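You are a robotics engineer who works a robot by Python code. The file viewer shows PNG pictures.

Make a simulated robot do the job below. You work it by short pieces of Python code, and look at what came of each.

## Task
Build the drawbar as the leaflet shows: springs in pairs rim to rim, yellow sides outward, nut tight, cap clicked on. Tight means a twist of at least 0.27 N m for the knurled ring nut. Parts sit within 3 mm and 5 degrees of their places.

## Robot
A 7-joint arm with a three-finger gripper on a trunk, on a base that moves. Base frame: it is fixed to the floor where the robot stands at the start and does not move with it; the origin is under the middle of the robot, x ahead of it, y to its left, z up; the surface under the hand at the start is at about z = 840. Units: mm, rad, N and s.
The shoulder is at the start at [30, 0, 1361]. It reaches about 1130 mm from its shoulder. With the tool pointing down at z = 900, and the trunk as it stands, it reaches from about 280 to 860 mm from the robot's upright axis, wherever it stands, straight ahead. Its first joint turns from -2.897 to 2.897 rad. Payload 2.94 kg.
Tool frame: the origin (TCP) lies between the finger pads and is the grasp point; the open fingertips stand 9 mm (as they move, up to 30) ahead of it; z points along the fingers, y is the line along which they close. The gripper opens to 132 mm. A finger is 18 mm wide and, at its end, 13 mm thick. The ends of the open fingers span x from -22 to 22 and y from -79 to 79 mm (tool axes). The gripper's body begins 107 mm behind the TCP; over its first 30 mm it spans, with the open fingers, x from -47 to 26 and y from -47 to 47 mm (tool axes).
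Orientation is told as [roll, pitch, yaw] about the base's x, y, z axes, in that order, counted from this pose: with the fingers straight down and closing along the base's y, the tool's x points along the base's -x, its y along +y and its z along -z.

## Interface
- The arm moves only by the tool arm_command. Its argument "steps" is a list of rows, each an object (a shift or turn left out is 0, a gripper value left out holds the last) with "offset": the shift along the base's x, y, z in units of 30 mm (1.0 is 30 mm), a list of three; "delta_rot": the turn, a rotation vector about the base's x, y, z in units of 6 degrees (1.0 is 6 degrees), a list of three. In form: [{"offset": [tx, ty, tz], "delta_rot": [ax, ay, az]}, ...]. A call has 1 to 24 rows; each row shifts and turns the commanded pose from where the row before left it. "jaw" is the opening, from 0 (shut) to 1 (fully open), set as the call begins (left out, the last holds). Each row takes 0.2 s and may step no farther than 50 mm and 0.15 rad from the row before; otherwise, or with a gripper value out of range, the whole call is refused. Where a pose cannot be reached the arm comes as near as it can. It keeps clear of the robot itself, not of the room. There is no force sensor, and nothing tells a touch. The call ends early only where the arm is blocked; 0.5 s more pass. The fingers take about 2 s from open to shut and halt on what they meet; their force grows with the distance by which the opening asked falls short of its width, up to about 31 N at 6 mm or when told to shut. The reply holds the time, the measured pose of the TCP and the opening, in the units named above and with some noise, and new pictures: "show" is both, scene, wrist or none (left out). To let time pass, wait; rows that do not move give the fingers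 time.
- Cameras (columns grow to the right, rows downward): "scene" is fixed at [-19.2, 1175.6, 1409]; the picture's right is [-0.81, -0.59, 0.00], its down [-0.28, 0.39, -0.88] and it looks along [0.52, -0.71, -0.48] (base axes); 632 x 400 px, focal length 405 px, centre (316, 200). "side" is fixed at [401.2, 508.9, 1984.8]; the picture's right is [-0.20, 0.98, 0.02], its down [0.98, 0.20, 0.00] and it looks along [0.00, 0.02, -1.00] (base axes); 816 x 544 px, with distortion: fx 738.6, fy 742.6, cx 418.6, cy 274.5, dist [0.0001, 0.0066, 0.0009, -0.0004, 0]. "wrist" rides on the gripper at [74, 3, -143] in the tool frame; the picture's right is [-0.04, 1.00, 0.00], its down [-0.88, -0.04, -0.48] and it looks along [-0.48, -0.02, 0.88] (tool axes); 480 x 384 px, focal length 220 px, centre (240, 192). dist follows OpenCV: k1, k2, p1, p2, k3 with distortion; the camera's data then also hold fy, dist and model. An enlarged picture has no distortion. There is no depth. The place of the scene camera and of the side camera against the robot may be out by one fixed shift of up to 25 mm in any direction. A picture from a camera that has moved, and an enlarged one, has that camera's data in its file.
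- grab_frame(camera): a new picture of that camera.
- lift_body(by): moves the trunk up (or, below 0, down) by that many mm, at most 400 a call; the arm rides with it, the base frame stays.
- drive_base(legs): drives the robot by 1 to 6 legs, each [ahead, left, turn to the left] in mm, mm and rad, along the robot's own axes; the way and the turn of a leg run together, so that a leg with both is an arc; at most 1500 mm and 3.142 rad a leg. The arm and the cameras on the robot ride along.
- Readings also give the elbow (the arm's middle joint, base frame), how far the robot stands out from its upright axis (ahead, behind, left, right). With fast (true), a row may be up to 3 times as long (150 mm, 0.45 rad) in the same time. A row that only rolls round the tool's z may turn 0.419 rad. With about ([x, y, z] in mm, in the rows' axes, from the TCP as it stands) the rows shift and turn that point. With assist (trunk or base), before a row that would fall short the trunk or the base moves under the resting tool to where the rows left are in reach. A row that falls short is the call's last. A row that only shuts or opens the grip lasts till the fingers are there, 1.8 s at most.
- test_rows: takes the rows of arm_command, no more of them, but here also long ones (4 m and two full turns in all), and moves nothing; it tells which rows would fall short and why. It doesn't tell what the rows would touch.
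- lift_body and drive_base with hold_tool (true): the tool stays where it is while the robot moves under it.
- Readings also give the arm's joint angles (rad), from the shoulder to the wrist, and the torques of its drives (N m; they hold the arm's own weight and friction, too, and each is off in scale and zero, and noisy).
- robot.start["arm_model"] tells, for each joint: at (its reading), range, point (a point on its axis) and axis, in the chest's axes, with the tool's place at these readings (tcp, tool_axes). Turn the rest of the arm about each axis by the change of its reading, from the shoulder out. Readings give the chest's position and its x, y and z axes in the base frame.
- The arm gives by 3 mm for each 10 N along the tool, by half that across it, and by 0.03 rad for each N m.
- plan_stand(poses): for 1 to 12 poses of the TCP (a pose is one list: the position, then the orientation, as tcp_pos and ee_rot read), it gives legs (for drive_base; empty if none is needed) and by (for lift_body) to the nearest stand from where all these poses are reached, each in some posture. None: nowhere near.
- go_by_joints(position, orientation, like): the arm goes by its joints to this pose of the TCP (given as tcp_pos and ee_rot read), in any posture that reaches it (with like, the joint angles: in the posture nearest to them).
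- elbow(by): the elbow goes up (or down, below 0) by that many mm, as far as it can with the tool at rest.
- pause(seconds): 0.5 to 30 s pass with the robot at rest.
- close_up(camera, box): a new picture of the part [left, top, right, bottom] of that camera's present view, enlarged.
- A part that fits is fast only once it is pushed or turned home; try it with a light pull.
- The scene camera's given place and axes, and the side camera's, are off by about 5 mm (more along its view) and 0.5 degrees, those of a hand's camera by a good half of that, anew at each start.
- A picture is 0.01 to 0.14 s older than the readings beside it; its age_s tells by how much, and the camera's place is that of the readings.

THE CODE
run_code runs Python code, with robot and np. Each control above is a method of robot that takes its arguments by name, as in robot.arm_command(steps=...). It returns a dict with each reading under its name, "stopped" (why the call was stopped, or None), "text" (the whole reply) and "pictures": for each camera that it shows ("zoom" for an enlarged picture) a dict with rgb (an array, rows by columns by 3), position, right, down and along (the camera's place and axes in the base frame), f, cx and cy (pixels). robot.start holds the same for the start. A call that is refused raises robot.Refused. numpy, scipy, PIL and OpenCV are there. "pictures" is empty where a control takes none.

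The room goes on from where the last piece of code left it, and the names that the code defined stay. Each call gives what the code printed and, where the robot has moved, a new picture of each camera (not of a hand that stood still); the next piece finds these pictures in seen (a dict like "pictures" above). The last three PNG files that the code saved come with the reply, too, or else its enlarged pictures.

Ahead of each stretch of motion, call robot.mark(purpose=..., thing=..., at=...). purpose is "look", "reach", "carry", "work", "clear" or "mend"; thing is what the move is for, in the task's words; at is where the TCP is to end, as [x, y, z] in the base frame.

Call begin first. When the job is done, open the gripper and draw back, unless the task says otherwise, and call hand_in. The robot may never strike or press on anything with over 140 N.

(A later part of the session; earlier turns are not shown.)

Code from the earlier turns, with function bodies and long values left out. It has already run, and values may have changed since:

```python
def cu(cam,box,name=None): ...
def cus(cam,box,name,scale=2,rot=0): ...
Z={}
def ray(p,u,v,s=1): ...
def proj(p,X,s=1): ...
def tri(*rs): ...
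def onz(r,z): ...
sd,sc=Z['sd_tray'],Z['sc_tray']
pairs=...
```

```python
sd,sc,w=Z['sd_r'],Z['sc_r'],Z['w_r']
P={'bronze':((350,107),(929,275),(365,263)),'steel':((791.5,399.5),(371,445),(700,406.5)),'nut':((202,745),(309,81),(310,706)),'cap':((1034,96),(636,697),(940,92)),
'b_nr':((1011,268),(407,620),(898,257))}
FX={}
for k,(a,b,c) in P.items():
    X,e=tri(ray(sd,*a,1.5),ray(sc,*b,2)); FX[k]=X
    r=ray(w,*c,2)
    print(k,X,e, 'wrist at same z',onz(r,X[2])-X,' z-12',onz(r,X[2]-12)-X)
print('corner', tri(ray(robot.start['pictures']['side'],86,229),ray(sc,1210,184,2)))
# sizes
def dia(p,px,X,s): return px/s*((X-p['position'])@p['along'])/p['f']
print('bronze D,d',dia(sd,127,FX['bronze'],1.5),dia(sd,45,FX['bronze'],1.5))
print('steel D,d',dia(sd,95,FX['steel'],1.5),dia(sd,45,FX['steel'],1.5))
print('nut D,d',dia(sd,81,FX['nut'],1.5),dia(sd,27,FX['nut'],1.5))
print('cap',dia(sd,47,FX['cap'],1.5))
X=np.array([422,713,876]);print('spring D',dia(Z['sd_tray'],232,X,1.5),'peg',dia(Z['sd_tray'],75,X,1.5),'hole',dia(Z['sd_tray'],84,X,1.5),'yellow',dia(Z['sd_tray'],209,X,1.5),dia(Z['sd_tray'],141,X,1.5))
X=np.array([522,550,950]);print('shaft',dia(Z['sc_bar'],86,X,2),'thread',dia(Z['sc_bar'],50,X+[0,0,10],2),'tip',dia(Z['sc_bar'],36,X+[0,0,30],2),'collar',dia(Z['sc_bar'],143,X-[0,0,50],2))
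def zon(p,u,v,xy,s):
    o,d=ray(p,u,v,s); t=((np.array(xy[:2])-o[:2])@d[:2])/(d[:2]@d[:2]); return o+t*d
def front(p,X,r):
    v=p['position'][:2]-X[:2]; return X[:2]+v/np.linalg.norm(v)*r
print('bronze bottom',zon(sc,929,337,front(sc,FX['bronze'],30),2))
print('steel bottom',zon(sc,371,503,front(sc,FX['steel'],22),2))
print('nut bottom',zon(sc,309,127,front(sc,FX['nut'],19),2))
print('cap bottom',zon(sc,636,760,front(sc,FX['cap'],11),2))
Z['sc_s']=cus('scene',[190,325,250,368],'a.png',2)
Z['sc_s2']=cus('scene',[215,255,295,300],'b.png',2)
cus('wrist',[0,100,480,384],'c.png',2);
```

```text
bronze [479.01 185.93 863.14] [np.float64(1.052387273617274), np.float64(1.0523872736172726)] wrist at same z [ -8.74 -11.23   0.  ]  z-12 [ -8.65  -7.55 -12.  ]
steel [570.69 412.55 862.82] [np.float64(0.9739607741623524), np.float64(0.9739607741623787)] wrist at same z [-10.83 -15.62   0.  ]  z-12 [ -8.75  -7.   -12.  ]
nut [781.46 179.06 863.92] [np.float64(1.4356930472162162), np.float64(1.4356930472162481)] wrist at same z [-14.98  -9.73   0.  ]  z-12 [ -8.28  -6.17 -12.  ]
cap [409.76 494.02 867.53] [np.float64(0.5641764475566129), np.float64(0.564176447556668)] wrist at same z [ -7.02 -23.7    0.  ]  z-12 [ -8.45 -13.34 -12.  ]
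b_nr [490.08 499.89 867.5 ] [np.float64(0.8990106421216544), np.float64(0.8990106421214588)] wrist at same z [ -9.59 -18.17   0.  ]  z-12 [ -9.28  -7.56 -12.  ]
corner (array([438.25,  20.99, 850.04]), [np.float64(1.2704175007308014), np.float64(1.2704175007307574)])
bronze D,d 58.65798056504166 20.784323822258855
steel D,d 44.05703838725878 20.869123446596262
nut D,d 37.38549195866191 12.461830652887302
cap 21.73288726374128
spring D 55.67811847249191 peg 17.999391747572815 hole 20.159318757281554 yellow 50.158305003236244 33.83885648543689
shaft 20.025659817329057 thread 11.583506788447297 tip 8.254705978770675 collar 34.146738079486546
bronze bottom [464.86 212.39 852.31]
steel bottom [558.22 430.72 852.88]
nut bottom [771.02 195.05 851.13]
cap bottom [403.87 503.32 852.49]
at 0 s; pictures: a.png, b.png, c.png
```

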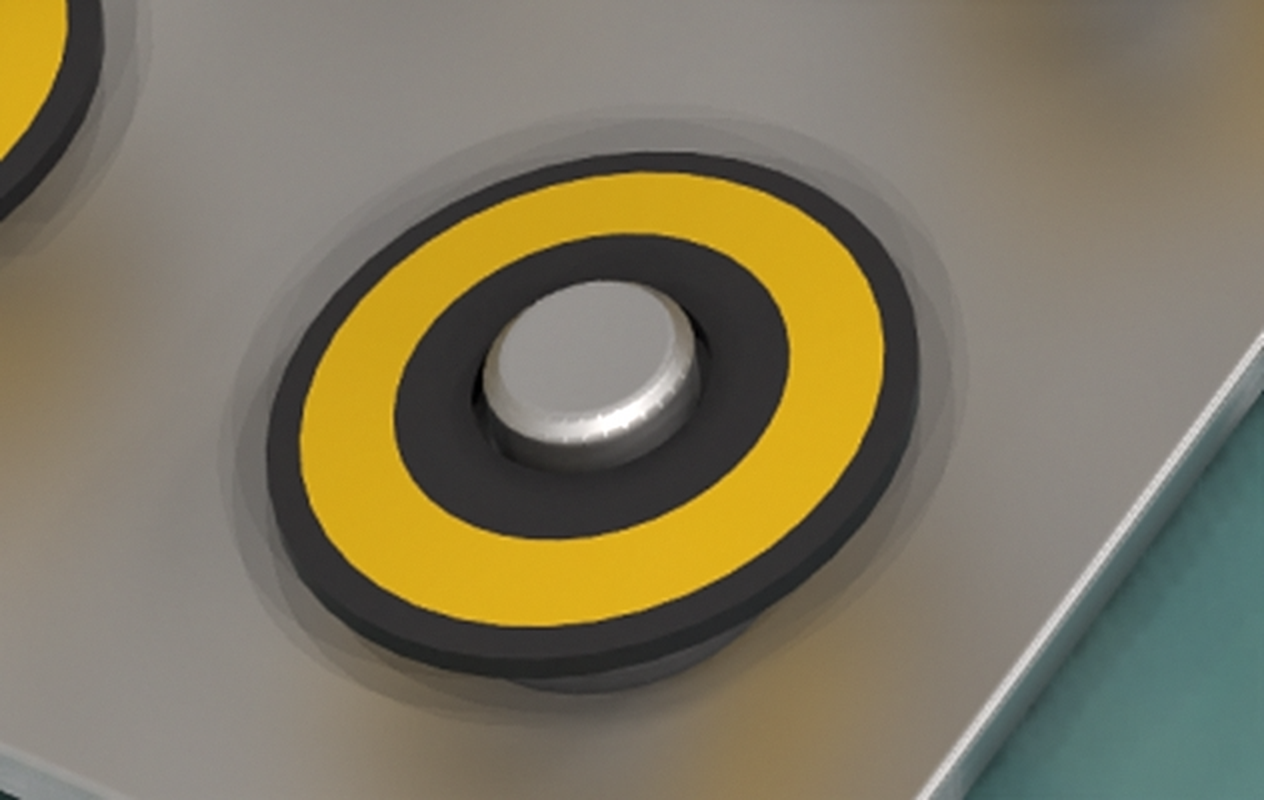

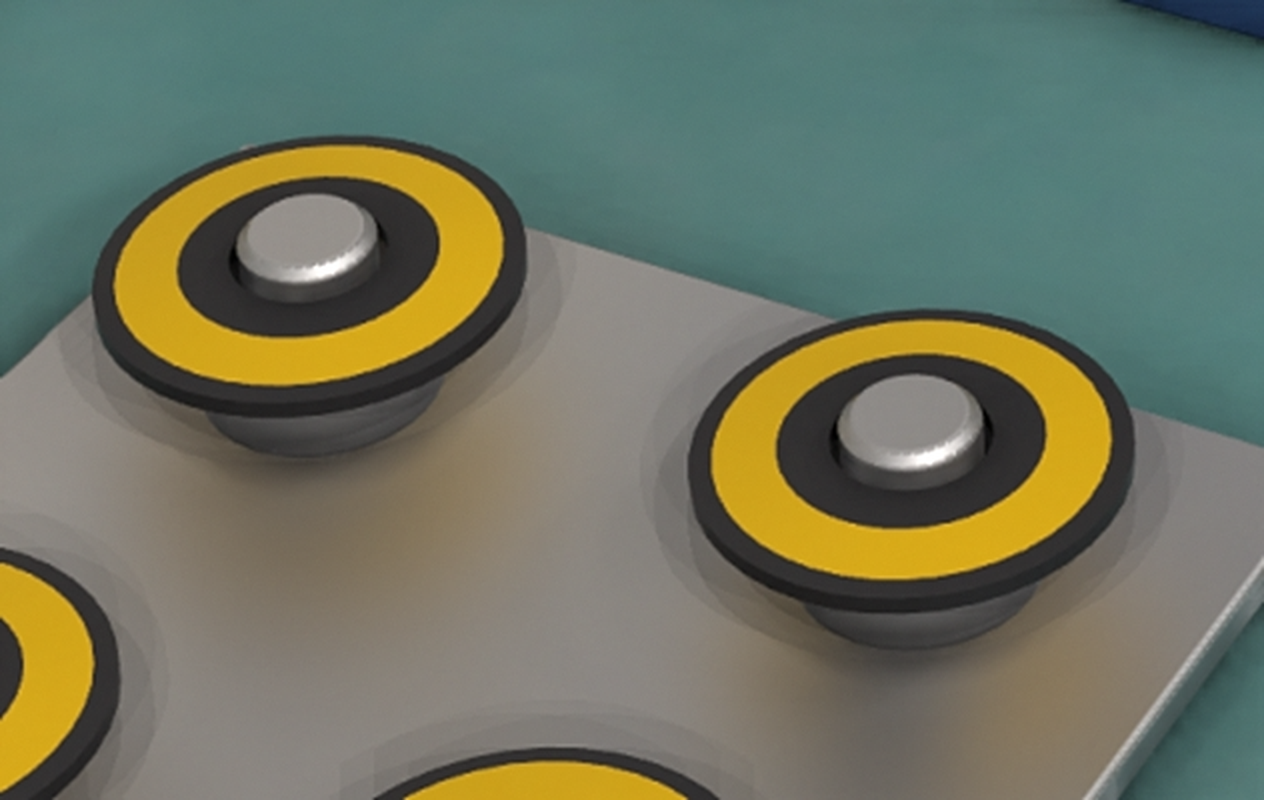

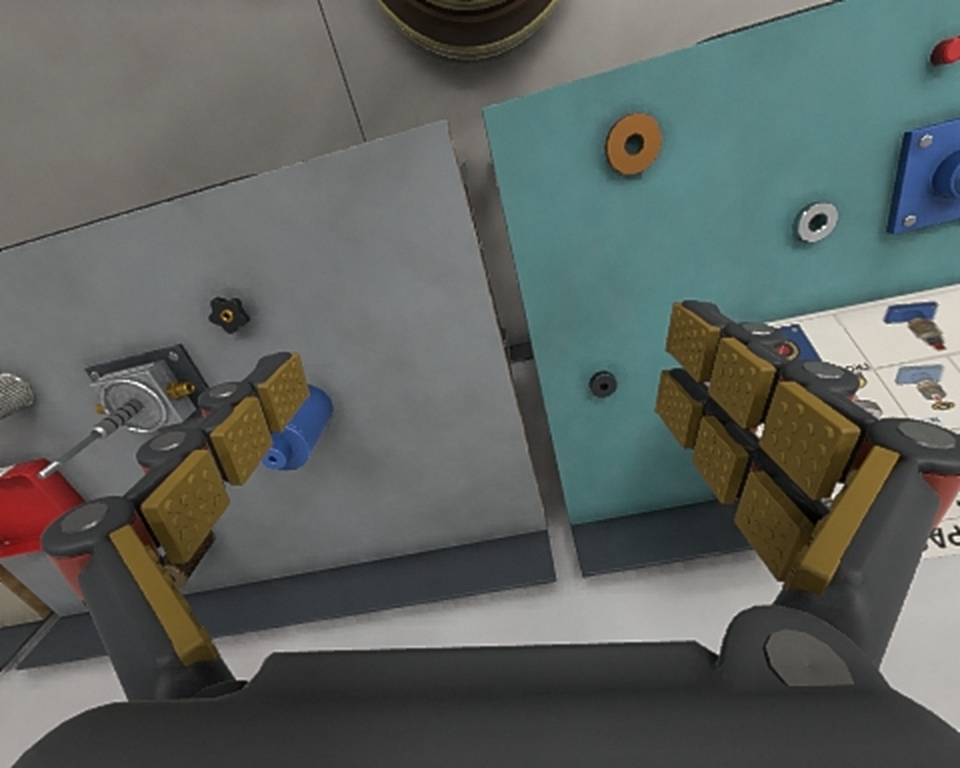

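```python
from scipy.spatial.transform import Rotation as Rot
from scipy.optimize import least_squares
AM=robot.start['arm_model']
q0=np.array(AM['at']);QR=np.array(AM['range']);PT=np.array(AM['point']);AX=np.array(AM['axis']);AX/=np.linalg.norm(AX,axis=1)[:,None]
R0=np.array([[-1,0,0],[0,1,0],[0,0,-1.]])
def rpy2R(e): return Rot.from_euler('xyz',e).as_matrix()@R0
def R2rpy(R): return Rot.from_matrix(R@R0.T).as_euler('xyz')
def fk(q):
    R=np.eye(3);t=np.zeros(3);pts=[]
    for i in range(7):
        pts.append(R@PT[i]+t)
        Ri=Rot.from_rotvec(AX[i]*(q[i]-q0[i])).as_matrix()
        t=R@(PT[i]-Ri@PT[i])+t;R=R@Ri
    return R@np.array(AM['tcp'])+t,R@np.array(AM['tool_axes']).T,np.array(pts)
TH=np.arctan2(0.2030,0.9792)
eu=np.array([np.cos(TH),np.sin(TH),0]);ev=np.array([-np.sin(TH),np.cos(TH),0]);ez=np.array([0,0,1.])
SH=np.array([-8.7,-7,-12.])
def uv(X): return np.array([X@eu,X@ev,X[2]])
def xy(u,v,z): return u*eu+v*ev+z*ez
def Rz(a): return Rot.from_rotvec([0,0,a]).as_matrix()
def Rdown(yaw=0): return Rz(TH+yaw)@R0
def Rhor(yaw,tilt,camup):
    z=np.array([np.cos(tilt),0,-np.sin(tilt)]); x=np.array([np.sin(tilt),0,np.cos(tilt)])*(1 if camup else -1)
    return Rz(TH+yaw)@np.stack([x,np.cross(z,x),z],1)
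def ik(p,R,stand,qi,w=0.02):
    u,v,h,dz=stand
    Rb=Rz(TH+h);c=xy(u,v,1360+dz)+Rb@[5,0,0]
    pl=Rb.T@(p-c);Rl=Rb.T@R
    def f(q):
        a,b,_=fk(q); return np.r_[(a-pl)/100,Rot.from_matrix(b@Rl.T).as_rotvec(),w*0.1*(q-qi)]
    s=least_squares(f,np.clip(qi,QR[:,0]+1e-3,QR[:,1]-1e-3),bounds=(QR[:,0],QR[:,1]))
    return s.x,np.linalg.norm(s.fun[:6])
OBJ={k:FX[k]+SH for k in ['bronze','steel','nut','cap']}
OBJ['bar']=np.array([522.3,549.7,984.5])+SH
for k,X in {'nr':[422.22,713.1,881.5],'nm':[404.11,801.19,881.85],'nl':[386.01,889.75,881.64],'fr':[510.56,731.48,882.37],'fm':[492.48,819.81,882.1],'fl':[474.29,908.35,882.17]}.items(): OBJ[k]=np.array(X)+SH
for k in OBJ: print(k,OBJ[k],uv(OBJ[k]))
print('edge',uv(np.array([438.25,20.99,850])+SH), uv(onz(ray(robot.start['pictures']['side'],737,231),852)+SH))
print('leaflet',uv(onz(ray(robot.start['pictures']['side'],228,446),856)+SH),uv(onz(ray(robot.start['pictures']['side'],507,450),856)+SH))
for stand in [(0,300,0,0),(0,300,0,-100),(-20,250,0,-100),(0,350,0,-150),(0,450,0,-100)]:
    print('stand',stand)
    for k in ['bronze','nut','fl','bar']:
        X=OBJ[k].copy();X[2]+=20
        q,e=ik(X,Rdown(),stand,q0);print('  ',k,q,round(e,3))
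    for k in ['nr','nl']:
        R=Rhor(0,0.09,False);q,e=ik(OBJ[k]-15*R[:,2],R,stand,np.array([-.5,.3,.8,1.6,0,-1.3,0]));print('  H',k,q,round(e,3))
    for yaw in (0,-0.3):
      for s7 in (-2.8,2.8):
        R=Rhor(yaw,-0.09,True);q,e=ik(OBJ['bar']-15*R[:,2]-[0,0,30],R,stand,np.array([-.3,.3,.8,1.6,0,-1.3,s7]));print('  Hbar',yaw,q,round(e,3))
```

```text
bronze [470.31 178.93 851.14] [496.84  79.73 851.14]
steel [561.99 405.55 850.82] [632.62 283.03 850.82]
nut [772.76 172.06 851.92] [791.6   11.61 851.92]
cap [401.06 487.02 855.53] [491.57 395.47 855.53]
bar [513.6 542.7 972.5] [613.07 427.14 972.5 ]
nr [413.52 706.1  869.5 ] [548.25 607.46 869.5 ]
nm [395.41 794.19 869.85] [548.39 697.39 869.85]
nl [377.31 882.75 869.64] [548.65 787.78 869.64]
fr [501.86 724.48 870.37] [638.48 607.52 870.37]
fm [483.78 812.81 870.1 ] [638.7  697.68 870.1 ]
fl [465.59 901.35 870.17] [638.87 788.07 870.17]
edge [423.45 -73.5  838.  ] [425.27 925.26 840.  ]
leaflet [751.17 142.35 844.  ] [759.47 568.25 844.  ]
stand (0, 300, 0, 0)
   bronze [ 0.44  0.6   0.91  1.33 -0.01  0.31 -0.43] 0.0
   nut [ 0.36  1.49  0.13  0.53 -0.    1.   -0.36] 0.0
   fl [-0.68  1.27  0.3   0.7   0.    0.88  0.68] 0.0
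   bar [-0.22  0.52  0.74  1.3  -0.    0.58  0.22] 0.0
  H nr [-0.92  1.16  0.9   1.17  0.92 -1.53  0.07] 0.0
  H nl [-1.12  1.36  0.6   0.97  1.15 -1.38 -0.21] 0.0
  Hbar 0 [-0.4   1.32  0.5   1.65  0.44 -1.96 -3.  ] 0.0
  Hbar 0 [-0.41  0.77  1.66  0.67  0.42 -1.63  3.  ] 0.124
  Hbar -0.3 [-0.59  1.22  0.67  1.43  0.91 -1.77 -3.  ] 0.0
  Hbar -0.3 [-0.6   0.81  1.66  0.51  0.9  -1.55  3.  ] 0.009
stand (0, 300, 0, -100)
   bronze [ 0.44  0.38  0.88  1.46 -0.01  0.42 -0.43] 0.0
   nut [ 0.36  1.25  0.22  0.65 -0.    1.03 -0.36] 0.0
   fl [-0.68  1.06  0.34  0.79  0.    0.94  0.68] 0.0
   bar [-0.22  0.37  0.7   1.37 -0.    0.72  0.22] 0.0
  H nr [-0.92  0.86  0.97  1.38  0.92 -1.52  0.05] 0.0
  H nl [-1.12  1.07  0.69  1.15  1.15 -1.38 -0.21] 0.0
  Hbar 0 [-0.4   1.1   0.47  1.9   0.44 -1.96 -3.  ] 0.0
  Hbar 0 [-0.41  0.39  1.66  1.04  0.43 -1.6   3.  ] 0.118
  Hbar -0.3 [-0.59  1.    0.61  1.7   0.91 -1.77 -3.  ] 0.0
  Hbar -0.3 [-0.6   0.44  1.66  0.88  0.89 -1.55  3.  ] 0.006
stand (-20, 250, 0, -100)
   bronze [ 0.33  0.38  0.88  1.46 -0.01  0.42 -0.33] 0.0
   nut [ 0.29  1.26  0.21  0.63 -0.    1.04 -0.29] 0.0
   fl [-0.71  1.3   0.16  0.59  0.    1.1   0.71] 0.0
   bar [-0.29  0.45  0.65  1.29  0.    0.76  0.29] 0.0
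  H nr [-0.95  0.92  0.88  1.31  0.95 -1.46 -0.03] 0.0
  H nl [-1.13  1.17  0.59  1.05  1.18 -1.34 -0.32] 0.0
  Hbar 0 [-0.51  1.24  0.18  1.99  0.54 -1.9  -3.  ] 0.0
  Hbar 0 [-0.52  0.42  1.66  0.91  0.54 -1.52  3.  ] 0.067
  Hbar -0.3 [-0.67  1.42 -0.18  2.06  0.98 -1.75 -3.  ] 0.012
  Hbar -0.3 [-0.67  0.6   1.39  0.98  0.96 -1.56  3.  ] 0.0
stand (0, 350, 0, -150)
   bronze [ 0.52  0.34  0.82  1.46 -0.01  0.53 -0.52] 0.0
   nut [ 0.42  1.27  0.15  0.59 -0.    1.14 -0.42] 0.0
   fl [-0.63  0.87  0.43  0.92  0.    0.92  0.62] 0.0
   bar [-0.13  0.28  0.67  1.41 -0.    0.79  0.13] 0.0
  H nr [-0.83  0.68  1.05  1.53  0.83 -1.55  0.08] 0.0
  H nl [-1.08  0.87  0.79  1.31  1.1  -1.4  -0.15] 0.0
  Hbar 0 [-0.27  1.07  0.32  2.13  0.32 -2.01 -3.  ] 0.031
  Hbar 0 [-0.26  0.19  1.66  1.23  0.27 -1.59  3.  ] 0.125
  Hbar -0.3 [-0.48  0.84  0.68  1.82  0.8  -1.8  -3.  ] 0.0
  Hbar -0.3 [-0.48  0.23  1.66  1.1   0.79 -1.54  3.  ] 0.032
stand (0, 450, 0, -100)
   bronze [ 0.67  0.56  0.75  1.29 -0.01  0.55 -0.66] 0.0
   nut [ 0.52  1.71 -0.18  0.28 -0.    1.26 -0.52] 0.073
   fl [-0.51  0.79  0.56  1.05  0.    0.75  0.51] 0.0
   bar [ 0.04  0.33  0.71  1.4  -0.    0.7  -0.04] 0.0
  H nr [-0.59  0.77  1.16  1.47  0.6  -1.69  0.15] 0.0
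  H nl [-0.96  0.89  0.93  1.35  0.96 -1.49  0.02] 0.0
  Hbar 0 [-0.    1.    0.67  1.83  0.1  -2.01 -3.  ] 0.13
  Hbar 0 [ 0.12  1.03  0.61  1.87 -0.2  -2.01  3.  ] 0.085
  Hbar -0.3 [-0.19  0.93  0.78  1.72  0.52 -1.91 -3.  ] 0.0
  Hbar -0.3 [-0.21  0.39  1.66  1.06  0.52 -1.62  3.  ] 0.121
at 0 s; pictures: none, as the robot has not moved
```

```python
def ik3(p,R,stand,qi,j3):
    u,v,h,dz=stand
    Rb=Rz(TH+h);c=xy(u,v,1360+dz)+Rb@[5,0,0]
    pl=Rb.T@(p-c);Rl=Rb.T@R
    def f(q):
        a,b,_=fk(q); return np.r_[(a-pl)/100,Rot.from_matrix(b@Rl.T).as_rotvec(),0.05*(q[2]-j3)]
    s=least_squares(f,qi)
    return s.x
for stand in [(0,300,-TH,-250),(0,300,-TH,-320),(-30,290,-TH,-300)]:
    print('stand',stand)
    for j3 in (0.7,1.2):
        for yaw in (-0.3,-0.5,-0.7):
            R=Rhor(yaw,-0.07,True);print('  Hbar',yaw,ik3(OBJ['bar']-15*R[:,2]-[0,0,40],R,stand,np.array([-.6,.3,.8,1.6,.8,-1.3,2.8]),j3))
    for k in ['nr','nl']:
        R=Rhor(0,0.07,False);print('  H',k,ik3(OBJ[k]-15*R[:,2],R,stand,np.array([-.5,.3,.8,1.6,0,-1.3,0]),0.9))
    for k in ['bronze','nut','fl','bar','cap']:
        X=OBJ[k].copy();X[2]+=20
        q,e=ik(X,Rdown(),stand,q0);print('  ',k,q,round(e,3))
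```

```text
stand (0, 300, np.float64(-0.20441642899539908), -250)
  Hbar -0.3 [-0.81  0.57  0.7   1.89  0.91 -1.65  3.15]
  Hbar -0.5 [-0.88  0.59  0.7   1.76  1.17 -1.6   3.05]
  Hbar -0.7 [-0.92  0.63  0.7   1.61  1.4  -1.6   2.93]
  Hbar -0.3 [-0.81  0.25  1.2   1.55  0.9  -1.55  3.03]
  Hbar -0.5 [-0.88  0.29  1.2   1.41  1.17 -1.54  2.91]
  Hbar -0.7 [-0.92  0.35  1.2   1.23  1.4  -1.58  2.79]
  H nr [-1.13  0.51  0.9   1.69  0.93 -1.48 -0.03]
  H nl [-1.33  0.64  0.9   1.23  1.18 -1.34 -0.35]
   bronze [ 0.22  0.13  0.77  1.59 -0.    0.66 -0.42] 0.0
   nut [ 0.15  1.02  0.23  0.72 -0.    1.18 -0.35] 0.0
   fl [-0.89  0.88  0.31  0.83  0.    1.13  0.68] 0.0
   bar [-0.43  0.22  0.58  1.38  0.    0.97  0.23] 0.0
   cap [-0.42  0.03  0.8   1.69  0.    0.62  0.22] 0.0
stand (0, 300, np.float64(-0.20441642899539908), -320)
  Hbar -0.3 [-0.81  0.38  0.7   1.96  0.9  -1.57  3.06]
  Hbar -0.5 [-0.88  0.41  0.7   1.83  1.17 -1.56  2.96]
  Hbar -0.7 [-0.91  0.46  0.7   1.67  1.4  -1.59  2.84]
  Hbar -0.3 [-0.81  0.04  1.2   1.64  0.91 -1.47  2.93]
  Hbar -0.5 [-0.88  0.1   1.2   1.49  1.18 -1.5   2.81]
  Hbar -0.7 [-0.91  0.18  1.2   1.31  1.4  -1.56  2.69]
  H nr [-1.13  0.32  0.9   1.78  0.94 -1.41 -0.11]
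  H nl [-1.33  0.48  0.9   1.31  1.2  -1.31 -0.42]
   bronze [ 0.22  0.05  0.7   1.61 -0.    0.79 -0.42] 0.0
   nut [ 0.15  0.97  0.19  0.7  -0.    1.28 -0.35] 0.0
   fl [-0.89  0.83  0.27  0.81  0.    1.23  0.68] 0.0
   bar [-0.43  0.18  0.51  1.35  0.    1.11  0.23] 0.0
   cap [-0.42 -0.05  0.73  1.71  0.    0.76  0.22] 0.0
stand (-30, 290, np.float64(-0.20441642899539908), -300)
  Hbar -0.3 [-0.79  0.45  0.7   1.86  0.88 -1.56  3.04]
  Hbar -0.5 [-0.86  0.49  0.7   1.73  1.15 -1.54  2.93]
  Hbar -0.7 [-0.89  0.54  0.7   1.57  1.38 -1.57  2.81]
  Hbar -0.3 [-0.79  0.13  1.2   1.53  0.89 -1.46  2.92]
  Hbar -0.5 [-0.86  0.19  1.2   1.37  1.16 -1.48  2.79]
  Hbar -0.7 [-0.89  0.27  1.2   1.19  1.38 -1.55  2.67]
  H nr [-1.09  0.39  0.9   1.69  0.9  -1.39 -0.13]
  H nl [-1.29  0.55  0.9   1.21  1.16 -1.29 -0.44]
   bronze [ 0.18  0.12  0.7   1.54 -0.    0.78 -0.38] 0.0
   nut [ 0.12  1.13  0.1   0.58 -0.    1.34 -0.33] 0.0
   fl [-0.87  0.98  0.19  0.69  0.    1.28  0.67] 0.0
   bar [-0.44  0.27  0.5   1.28  0.    1.1   0.23] 0.0
   cap [-0.43  0.04  0.73  1.63  0.    0.75  0.22] 0.0
at 0 s; pictures: none, as the robot has not moved
```

```python
LOG=[]
def state(r):
    global ST
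    ST=r; return r
def brief(r):
    print('t',r['time_s'],'tcp',r['tcp_pos'],'uv',uv(np.array(r['tcp_pos'])),'rot',r['ee_rot'],'w',r['gripper_width'],'stopped',r['stopped'])
    print('  q',r['joint angles'],'tau',r['joint torques'])
def snap(cam,tag):
    r=robot.grab_frame(camera=cam); p=r['pictures'][cam]; Z[tag]=p
    p['tcp']=r.get('tcp_pos');p['rot']=r.get('ee_rot')
    return r
robot.mark(purpose='reach',thing='bronze ring',at=[470,179,870])
r=state(robot.drive_base(legs=[[-61,292,0]]));brief(r);print(r['robot x, y, heading'])
rr=snap('wrist','w1');print(rr['text'])
Z['w1_bar']=cus('wrist',[320,40,480,168],'a.png',2)
Z['w1_b']=cus('wrist',[140,20,340,220],'b.png',2)
r=state(robot.lift_body(by=-320));brief(r);print(r['text'])
```

```text
t 2.9 tcp [477.5, 301.3, 1259.5] uv [ 528.72  198.1  1259.5 ] rot [-0.004, 0.003, 0.007] w 131.9 stopped None
  q [-0.012, -0.044, 0.637, 1.623, -0.002, 0.922, 0.012] tau [-0.47, -19.35, -21.57, -6.27, 0.06, -0.14, 0.15]
[-59.2, 292.6, 0.0]
taken
t 7.6 tcp [478.4, 300.3, 939.6] uv [529.4  196.93 939.6 ] rot [-0.002, 0.002, 0.006] w 131.9 stopped None
  q [-0.01, -0.049, 0.656, 1.607, -0.002, 0.925, 0.012] tau [-1.79, -20.09, -21.42, -6.02, 0.27, -0.27, 0.03]
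time_s: 7.6
tcp_pos: [478.4, 300.3, 939.6]
ee_rot: [-0.002, 0.002, 0.006]
gripper_width: 131.9
joint angles: [-0.01, -0.049, 0.656, 1.607, -0.002, 0.925, 0.012]
joint torques: [-1.79, -20.09, -21.42, -6.02, 0.27, -0.27, 0.03]
elbow: [119.7, 293.3, 1429.5]
trunk travel left (down, up): [-104.0, 436.0]
robot x, y, heading: [-59.1, 292.5, 0.0]
stands out: [591.0, 270.0, 298.0, 270.0]
chest position: [-57.6, 291.9, 1041.5]
chest axes: [[1.0, 0.0056, -0.0039], [-0.0056, 1.0, -0.001], [0.0039, 0.001, 1.0]]
at 8 s; pictures: scene, wrist, side, a.png, b.png
```

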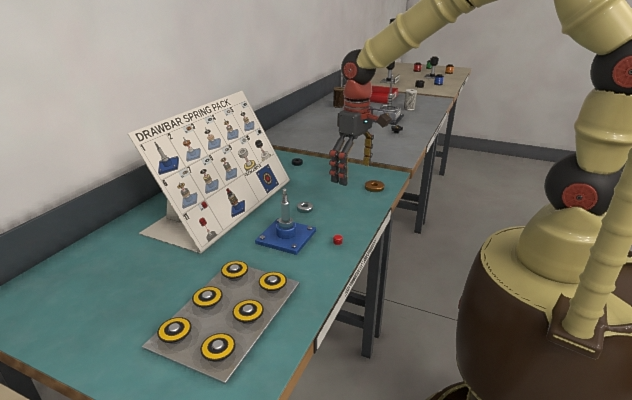

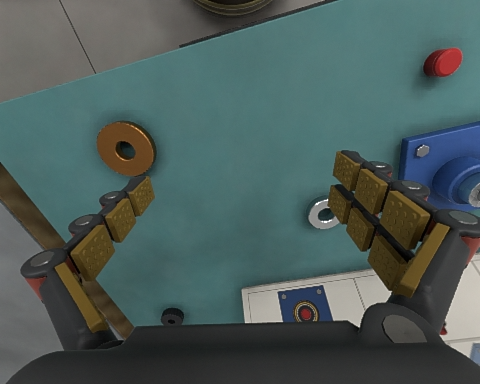

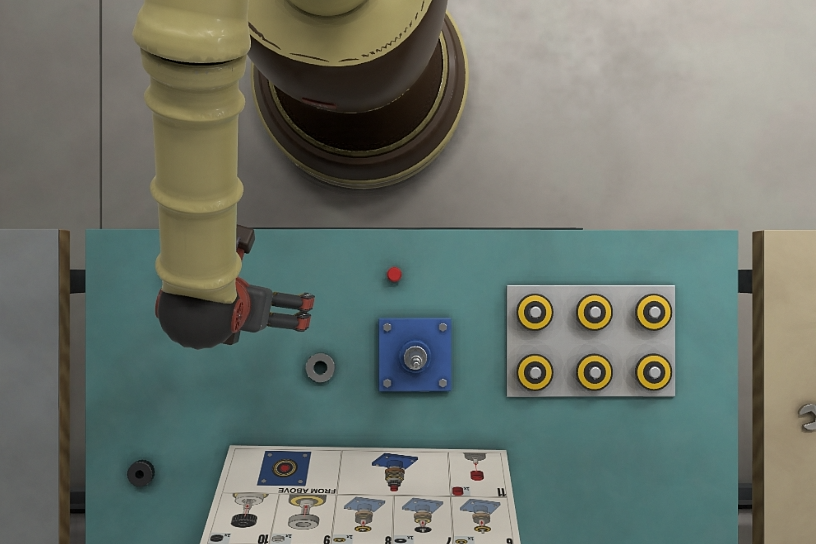

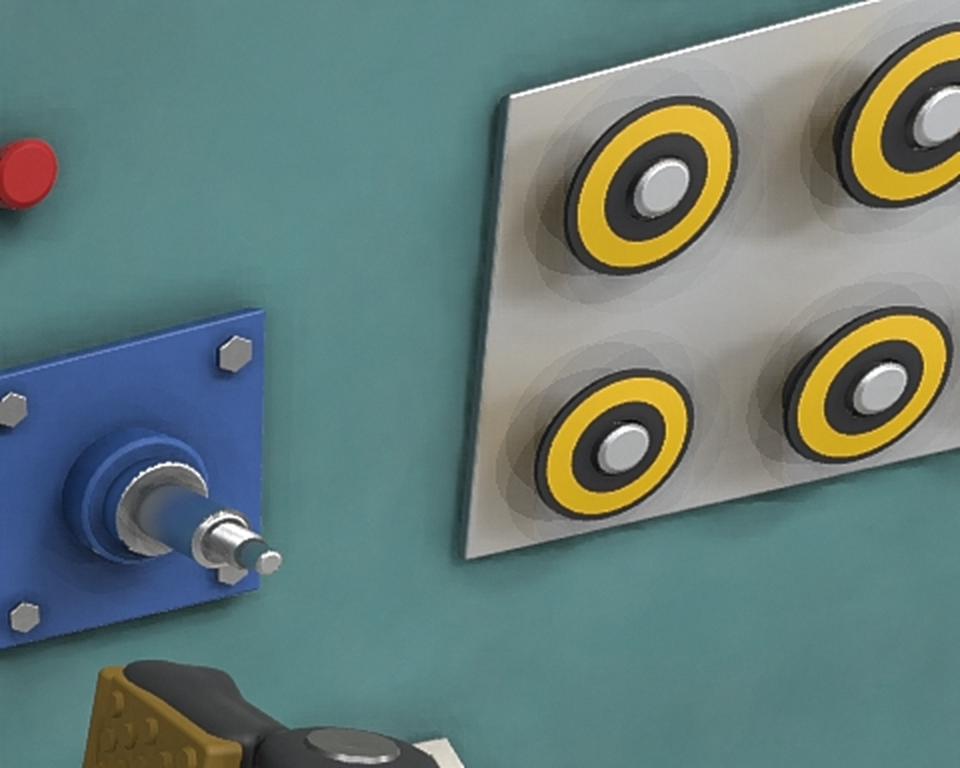

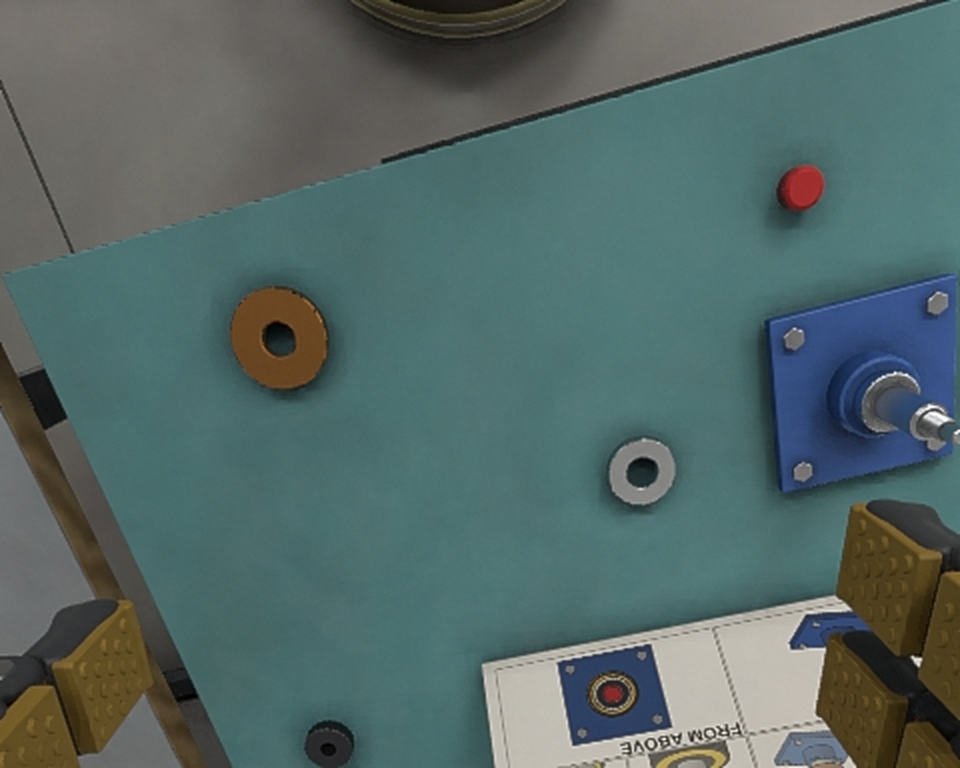

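```python
Z['sc_g']=cus('scene',[300,85,420,195],'a.png',2)
Z['sd_g']=cus('side',[190,215,350,350],'b.png',1.5)
Z['w2']=cus('wrist',[0,0,480,384],'c.png',2.5)
print({a:b for a,b in Z['w2'].items() if a!='rgb'})
print({a:b for a,b in seen['wrist'].items() if a!='rgb'})
r=robot.close_up(camera='wrist',box=[0,0,240,192]);print(r.keys(),r['text'])
```

```text
{'position': array([ 404.1,  302.6, 1083. ]), 'right': array([ 0.04,  1.  , -0.  ]), 'down': array([ 0.88, -0.03,  0.47]), 'along': array([ 0.47, -0.02, -0.88]), 'f': 219.6, 'cx': 240.0, 'cy': 192.0, 'age_s': 0.031}
{'position': array([ 404.1,  302.6, 1083. ]), 'right': array([ 0.04,  1.  , -0.  ]), 'down': array([ 0.88, -0.03,  0.47]), 'along': array([ 0.47, -0.02, -0.88]), 'f': 219.6, 'cx': 240.0, 'cy': 192.0, 'age_s': 0.031}
dict_keys(['stopped', 'text', '2.00 times; it has an f, cx and cy of its own', 'pictures']) 2.00 times; it has an f, cx and cy of its own
at 8 s; pictures: a.png, b.png, c.png
```

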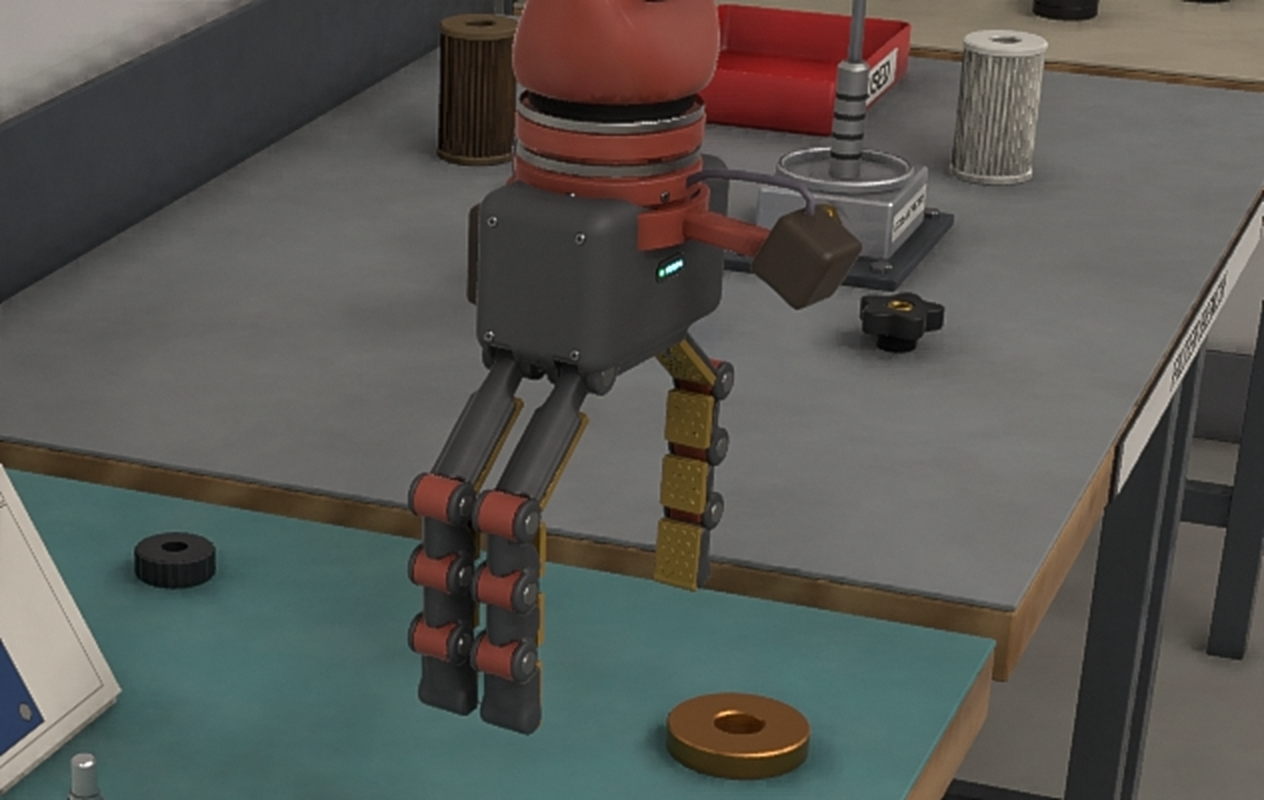

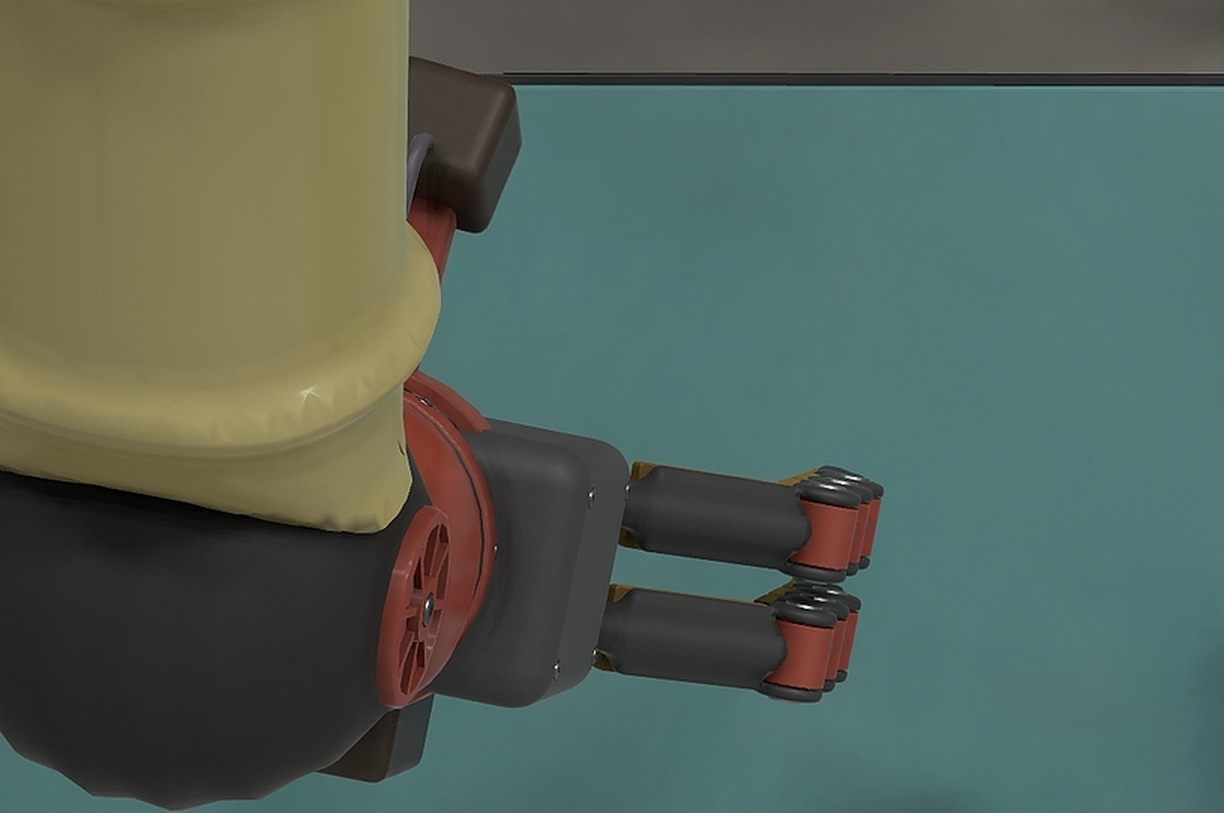

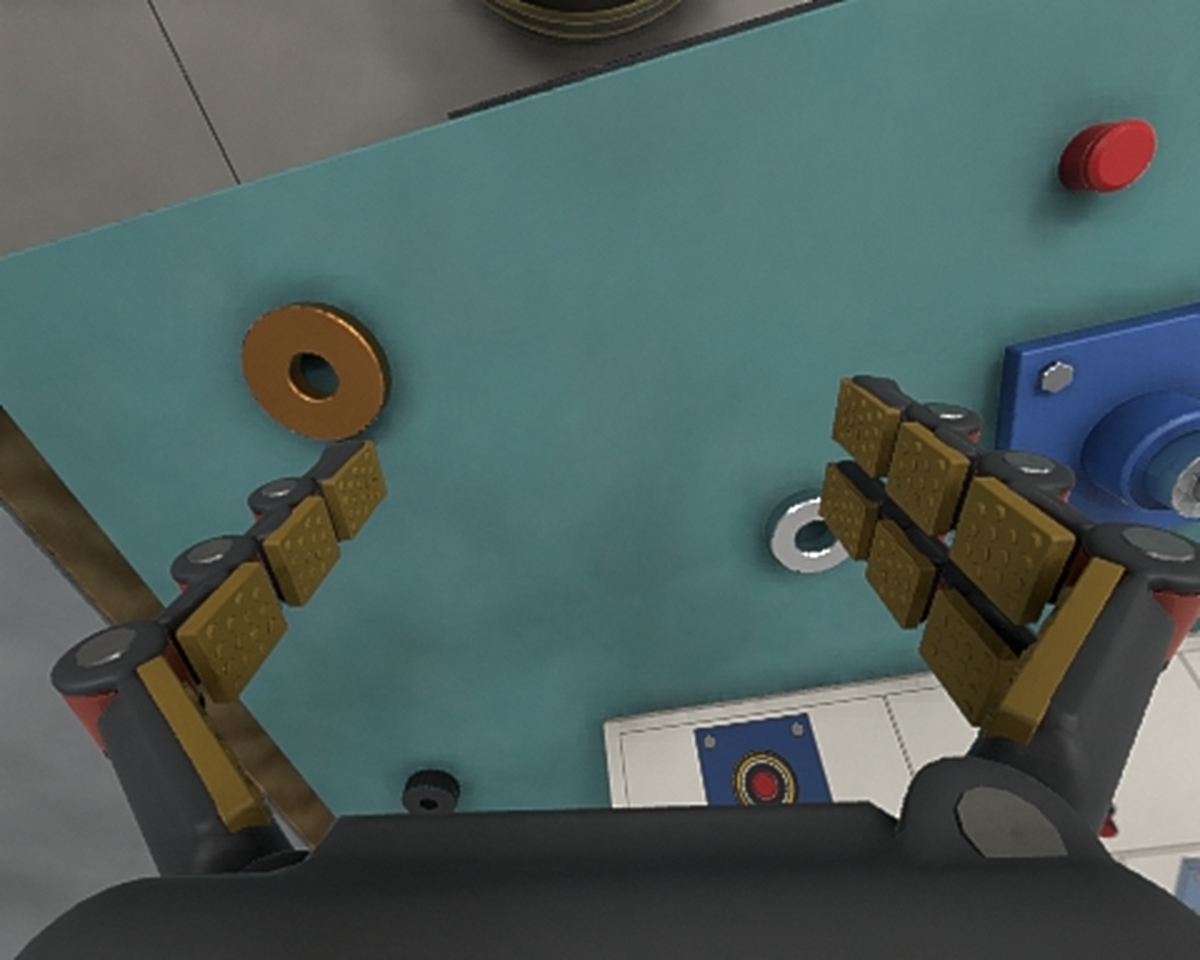

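```python
def pose(r): return np.array(r['tcp_pos']),rpy2R(r['ee_rot'])
def mount(p,r):
    t,R=pose(r); return R.T@(p['position']-t),R.T@np.stack([p['right'],p['down'],p['along']],1)
np.set_printoptions(precision=4)
print(mount(robot.start['pictures']['wrist'],robot.start)); print(mount(Z['w2'],ST))
for i in range(3):
    p=robot.grab_frame(camera='wrist')['pictures']['wrist'];print(p['position'],p['along'],p['right'])
np.set_printoptions(precision=2)
Z['w2_f']=cus('wrist',[315,140,415,240],'a.png',2.5)
Z['w2_t']=cus('wrist',[85,160,185,260],'b.png',2.5)
Z['w2_br']=cus('wrist',[80,105,180,185],'c.png',2)
```

```text
(array([  73.5857,    2.5572, -142.7557]), array([[-0.0431, -0.8788, -0.4754],
       [ 0.9991, -0.0371, -0.022 ],
       [ 0.0017, -0.4758,  0.8795]]))
(array([  74.5715,    2.4592, -143.2563]), array([[-0.0424, -0.8782, -0.4762],
       [ 0.9991, -0.0369, -0.021 ],
       [ 0.0008, -0.4767,  0.8791]]))
[ 404.1  302.6 1083. ] [ 0.4746 -0.0199 -0.88  ] [ 0.0364  0.9993 -0.0029]
[ 404.1  302.6 1083. ] [ 0.4746 -0.0199 -0.88  ] [ 0.0364  0.9993 -0.0029]
[ 404.1  302.6 1083. ] [ 0.4746 -0.0199 -0.88  ] [ 0.0364  0.9993 -0.0029]
at 8 s; pictures: a.png, b.png, c.png
```

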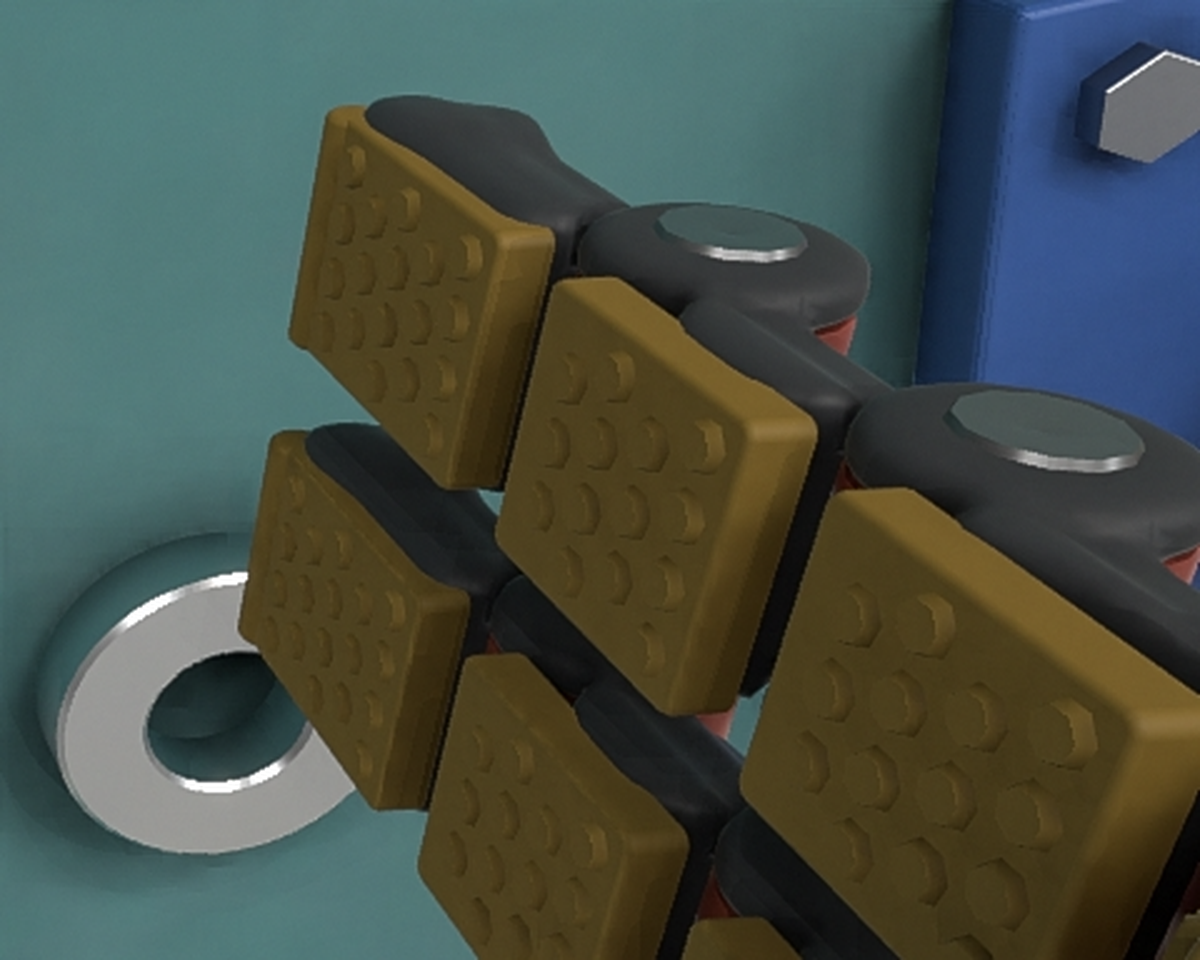

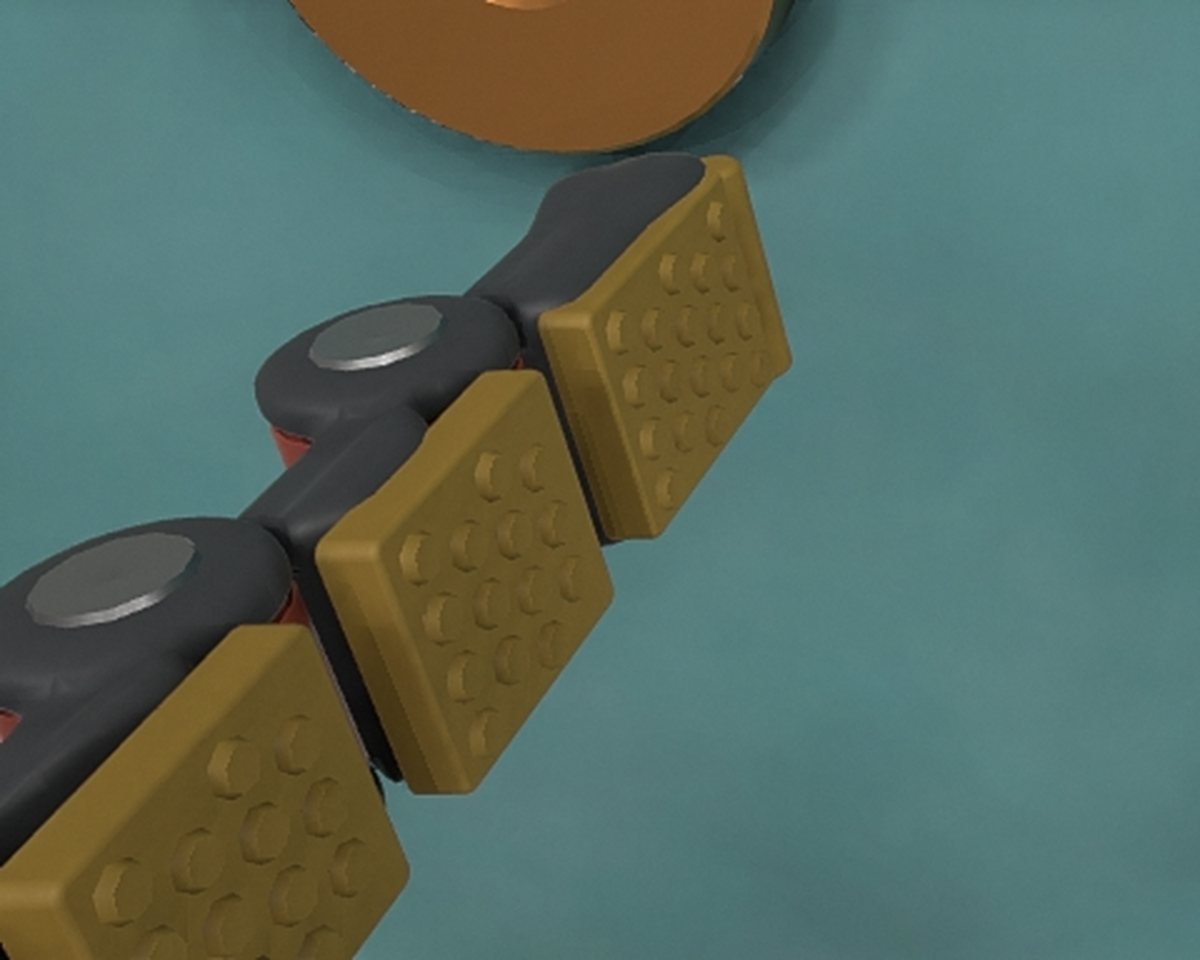

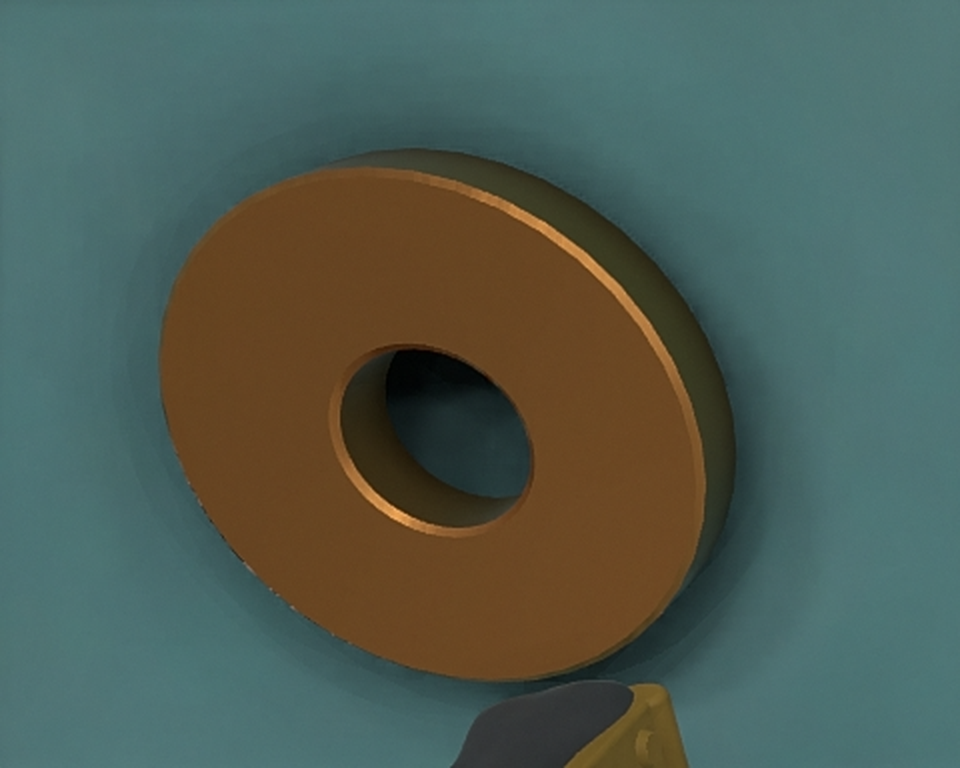

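```python
MS=[mount(robot.start['pictures']['wrist'],robot.start),mount(Z['w2'],ST)]
def upd_mount():
    global MP,MR
    MP=np.mean([m[0] for m in MS],0); MR=Rot.from_matrix(np.array([m[1] for m in MS])).mean().as_matrix()
upd_mount()
def intool(p):
    q=dict(p);q['position']=MP.copy();q['right']=MR[:,0];q['down']=MR[:,1];q['along']=MR[:,2];return q
def onax(r,ax,val):
    o,d=r; return o+d*(val-o[ax])/d[ax]
f=intool(Z['w2_f']);t=intool(Z['w2_t'])
for n,pt in {'A tip up':(328,110),'A tip low':(289,340),'A base up':(497,237),'A base low':(447,487),'B tip up':(272,436),'B tip low':(238,632),'B base up':(420,600),'B base low':(373,808),'A2 tip up':(556,285),'A2 tip low':(496,540),'A2 b up':(750,430),'A2 b low':(668,714)}.items():
    print(n,onax(ray(f,*pt,2.5),1,66))
for n,pt in {'T tip up':(740,160),'T tip low':(792,365),'T base up':(592,318),'T base low':(657,537),'T2 tip up':(543,374),'T2 tip low':(613,592),'T2 b up':(382,548),'T2 b low':(470,792)}.items():
    print(n,onax(ray(t,*pt,2.5),1,-66))
w0,w1,w2=Z['w_r'],Z['w1_b'],Z['w2']
print('bronze',*tri(ray(w0,365,263,2),ray(w1,278.5,338.5,2),ray(Z['w2_br'],432,440,2)))
print('steel',*tri(ray(w0,700,406.5,2),ray(w1,642,472,2),ray(Z['w2_f'],229,721,2.5)))
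print('b_nr',*tri(ray(w0,898,257,2),ray(w1,794,339,2),ray(w2,1058,377,2.5)))
print('cap',*tri(ray(w1,802,187,2),ray(w2,1121,155,2.5)))
print('nut',*tri(ray(w0,310,706,2),ray(w1,328,748,2),ray(w2,429,804,2.5)))
w=Z['w1_bar']
for k,pt in {'bar':(267,562),'nr':(664,187),'fr':(625,448),'fm':(882,387)}.items(): print(k,onz(ray(w,*pt,2),OBJ[k][2])-OBJ[k])
```

```text
A tip up [24.43 66.    1.43]
A tip low [ 6.68 66.    1.31]
A base up [ 25.01  66.   -24.53]
A base low [  8.32  66.   -25.08]
B tip up [-1.4  66.    1.38]
B tip low [-19.11  66.     1.4 ]
B base up [ -0.21  66.   -24.82]
B base low [-17.17  66.   -24.63]
A2 tip up [ 24.98  66.   -31.88]
A2 tip low [  8.32  66.   -31.89]
A2 b up [ 25.47  66.   -51.25]
A2 b low [  8.9   66.   -51.35]
T tip up [ 10.83 -66.     2.26]
T tip low [ -6.91 -66.     1.98]
T base up [ 11.44 -66.   -23.67]
T base low [ -5.43 -66.   -24.03]
T2 tip up [ 11.41 -66.   -30.8 ]
T2 tip low [ -4.98 -66.   -30.96]
T2 b up [ 11.79 -66.   -49.93]
T2 b low [ -4.76 -66.   -50.44]
bronze [471.36 176.94 857.  ] [np.float64(1.0981293699538635), np.float64(0.3967045817989242), np.float64(0.7024611333598472)]
steel [562.25 402.88 856.23] [np.float64(1.5036681523107087), np.float64(0.9233823542004906), np.float64(0.7221512133964145)]
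b_nr [482.09 489.67 860.31] [np.float64(1.8321397075572086), np.float64(1.466165241028384), np.float64(0.8094824426764768)]
cap [402.49 483.02 861.46] [np.float64(0.4147755063111007), np.float64(0.4147755063111083)]
nut [770.28 171.41 859.45] [np.float64(1.270688812410217), np.float64(0.8181203969791566), np.float64(1.3886758437153843)]
bar [ 3.59 -1.96  0.  ]
nr [2.65 1.27 0.  ]
fr [3.11 0.06 0.  ]
fm [2.64 0.75 0.  ]
at 8 s; pictures: none, as the robot has not moved
```

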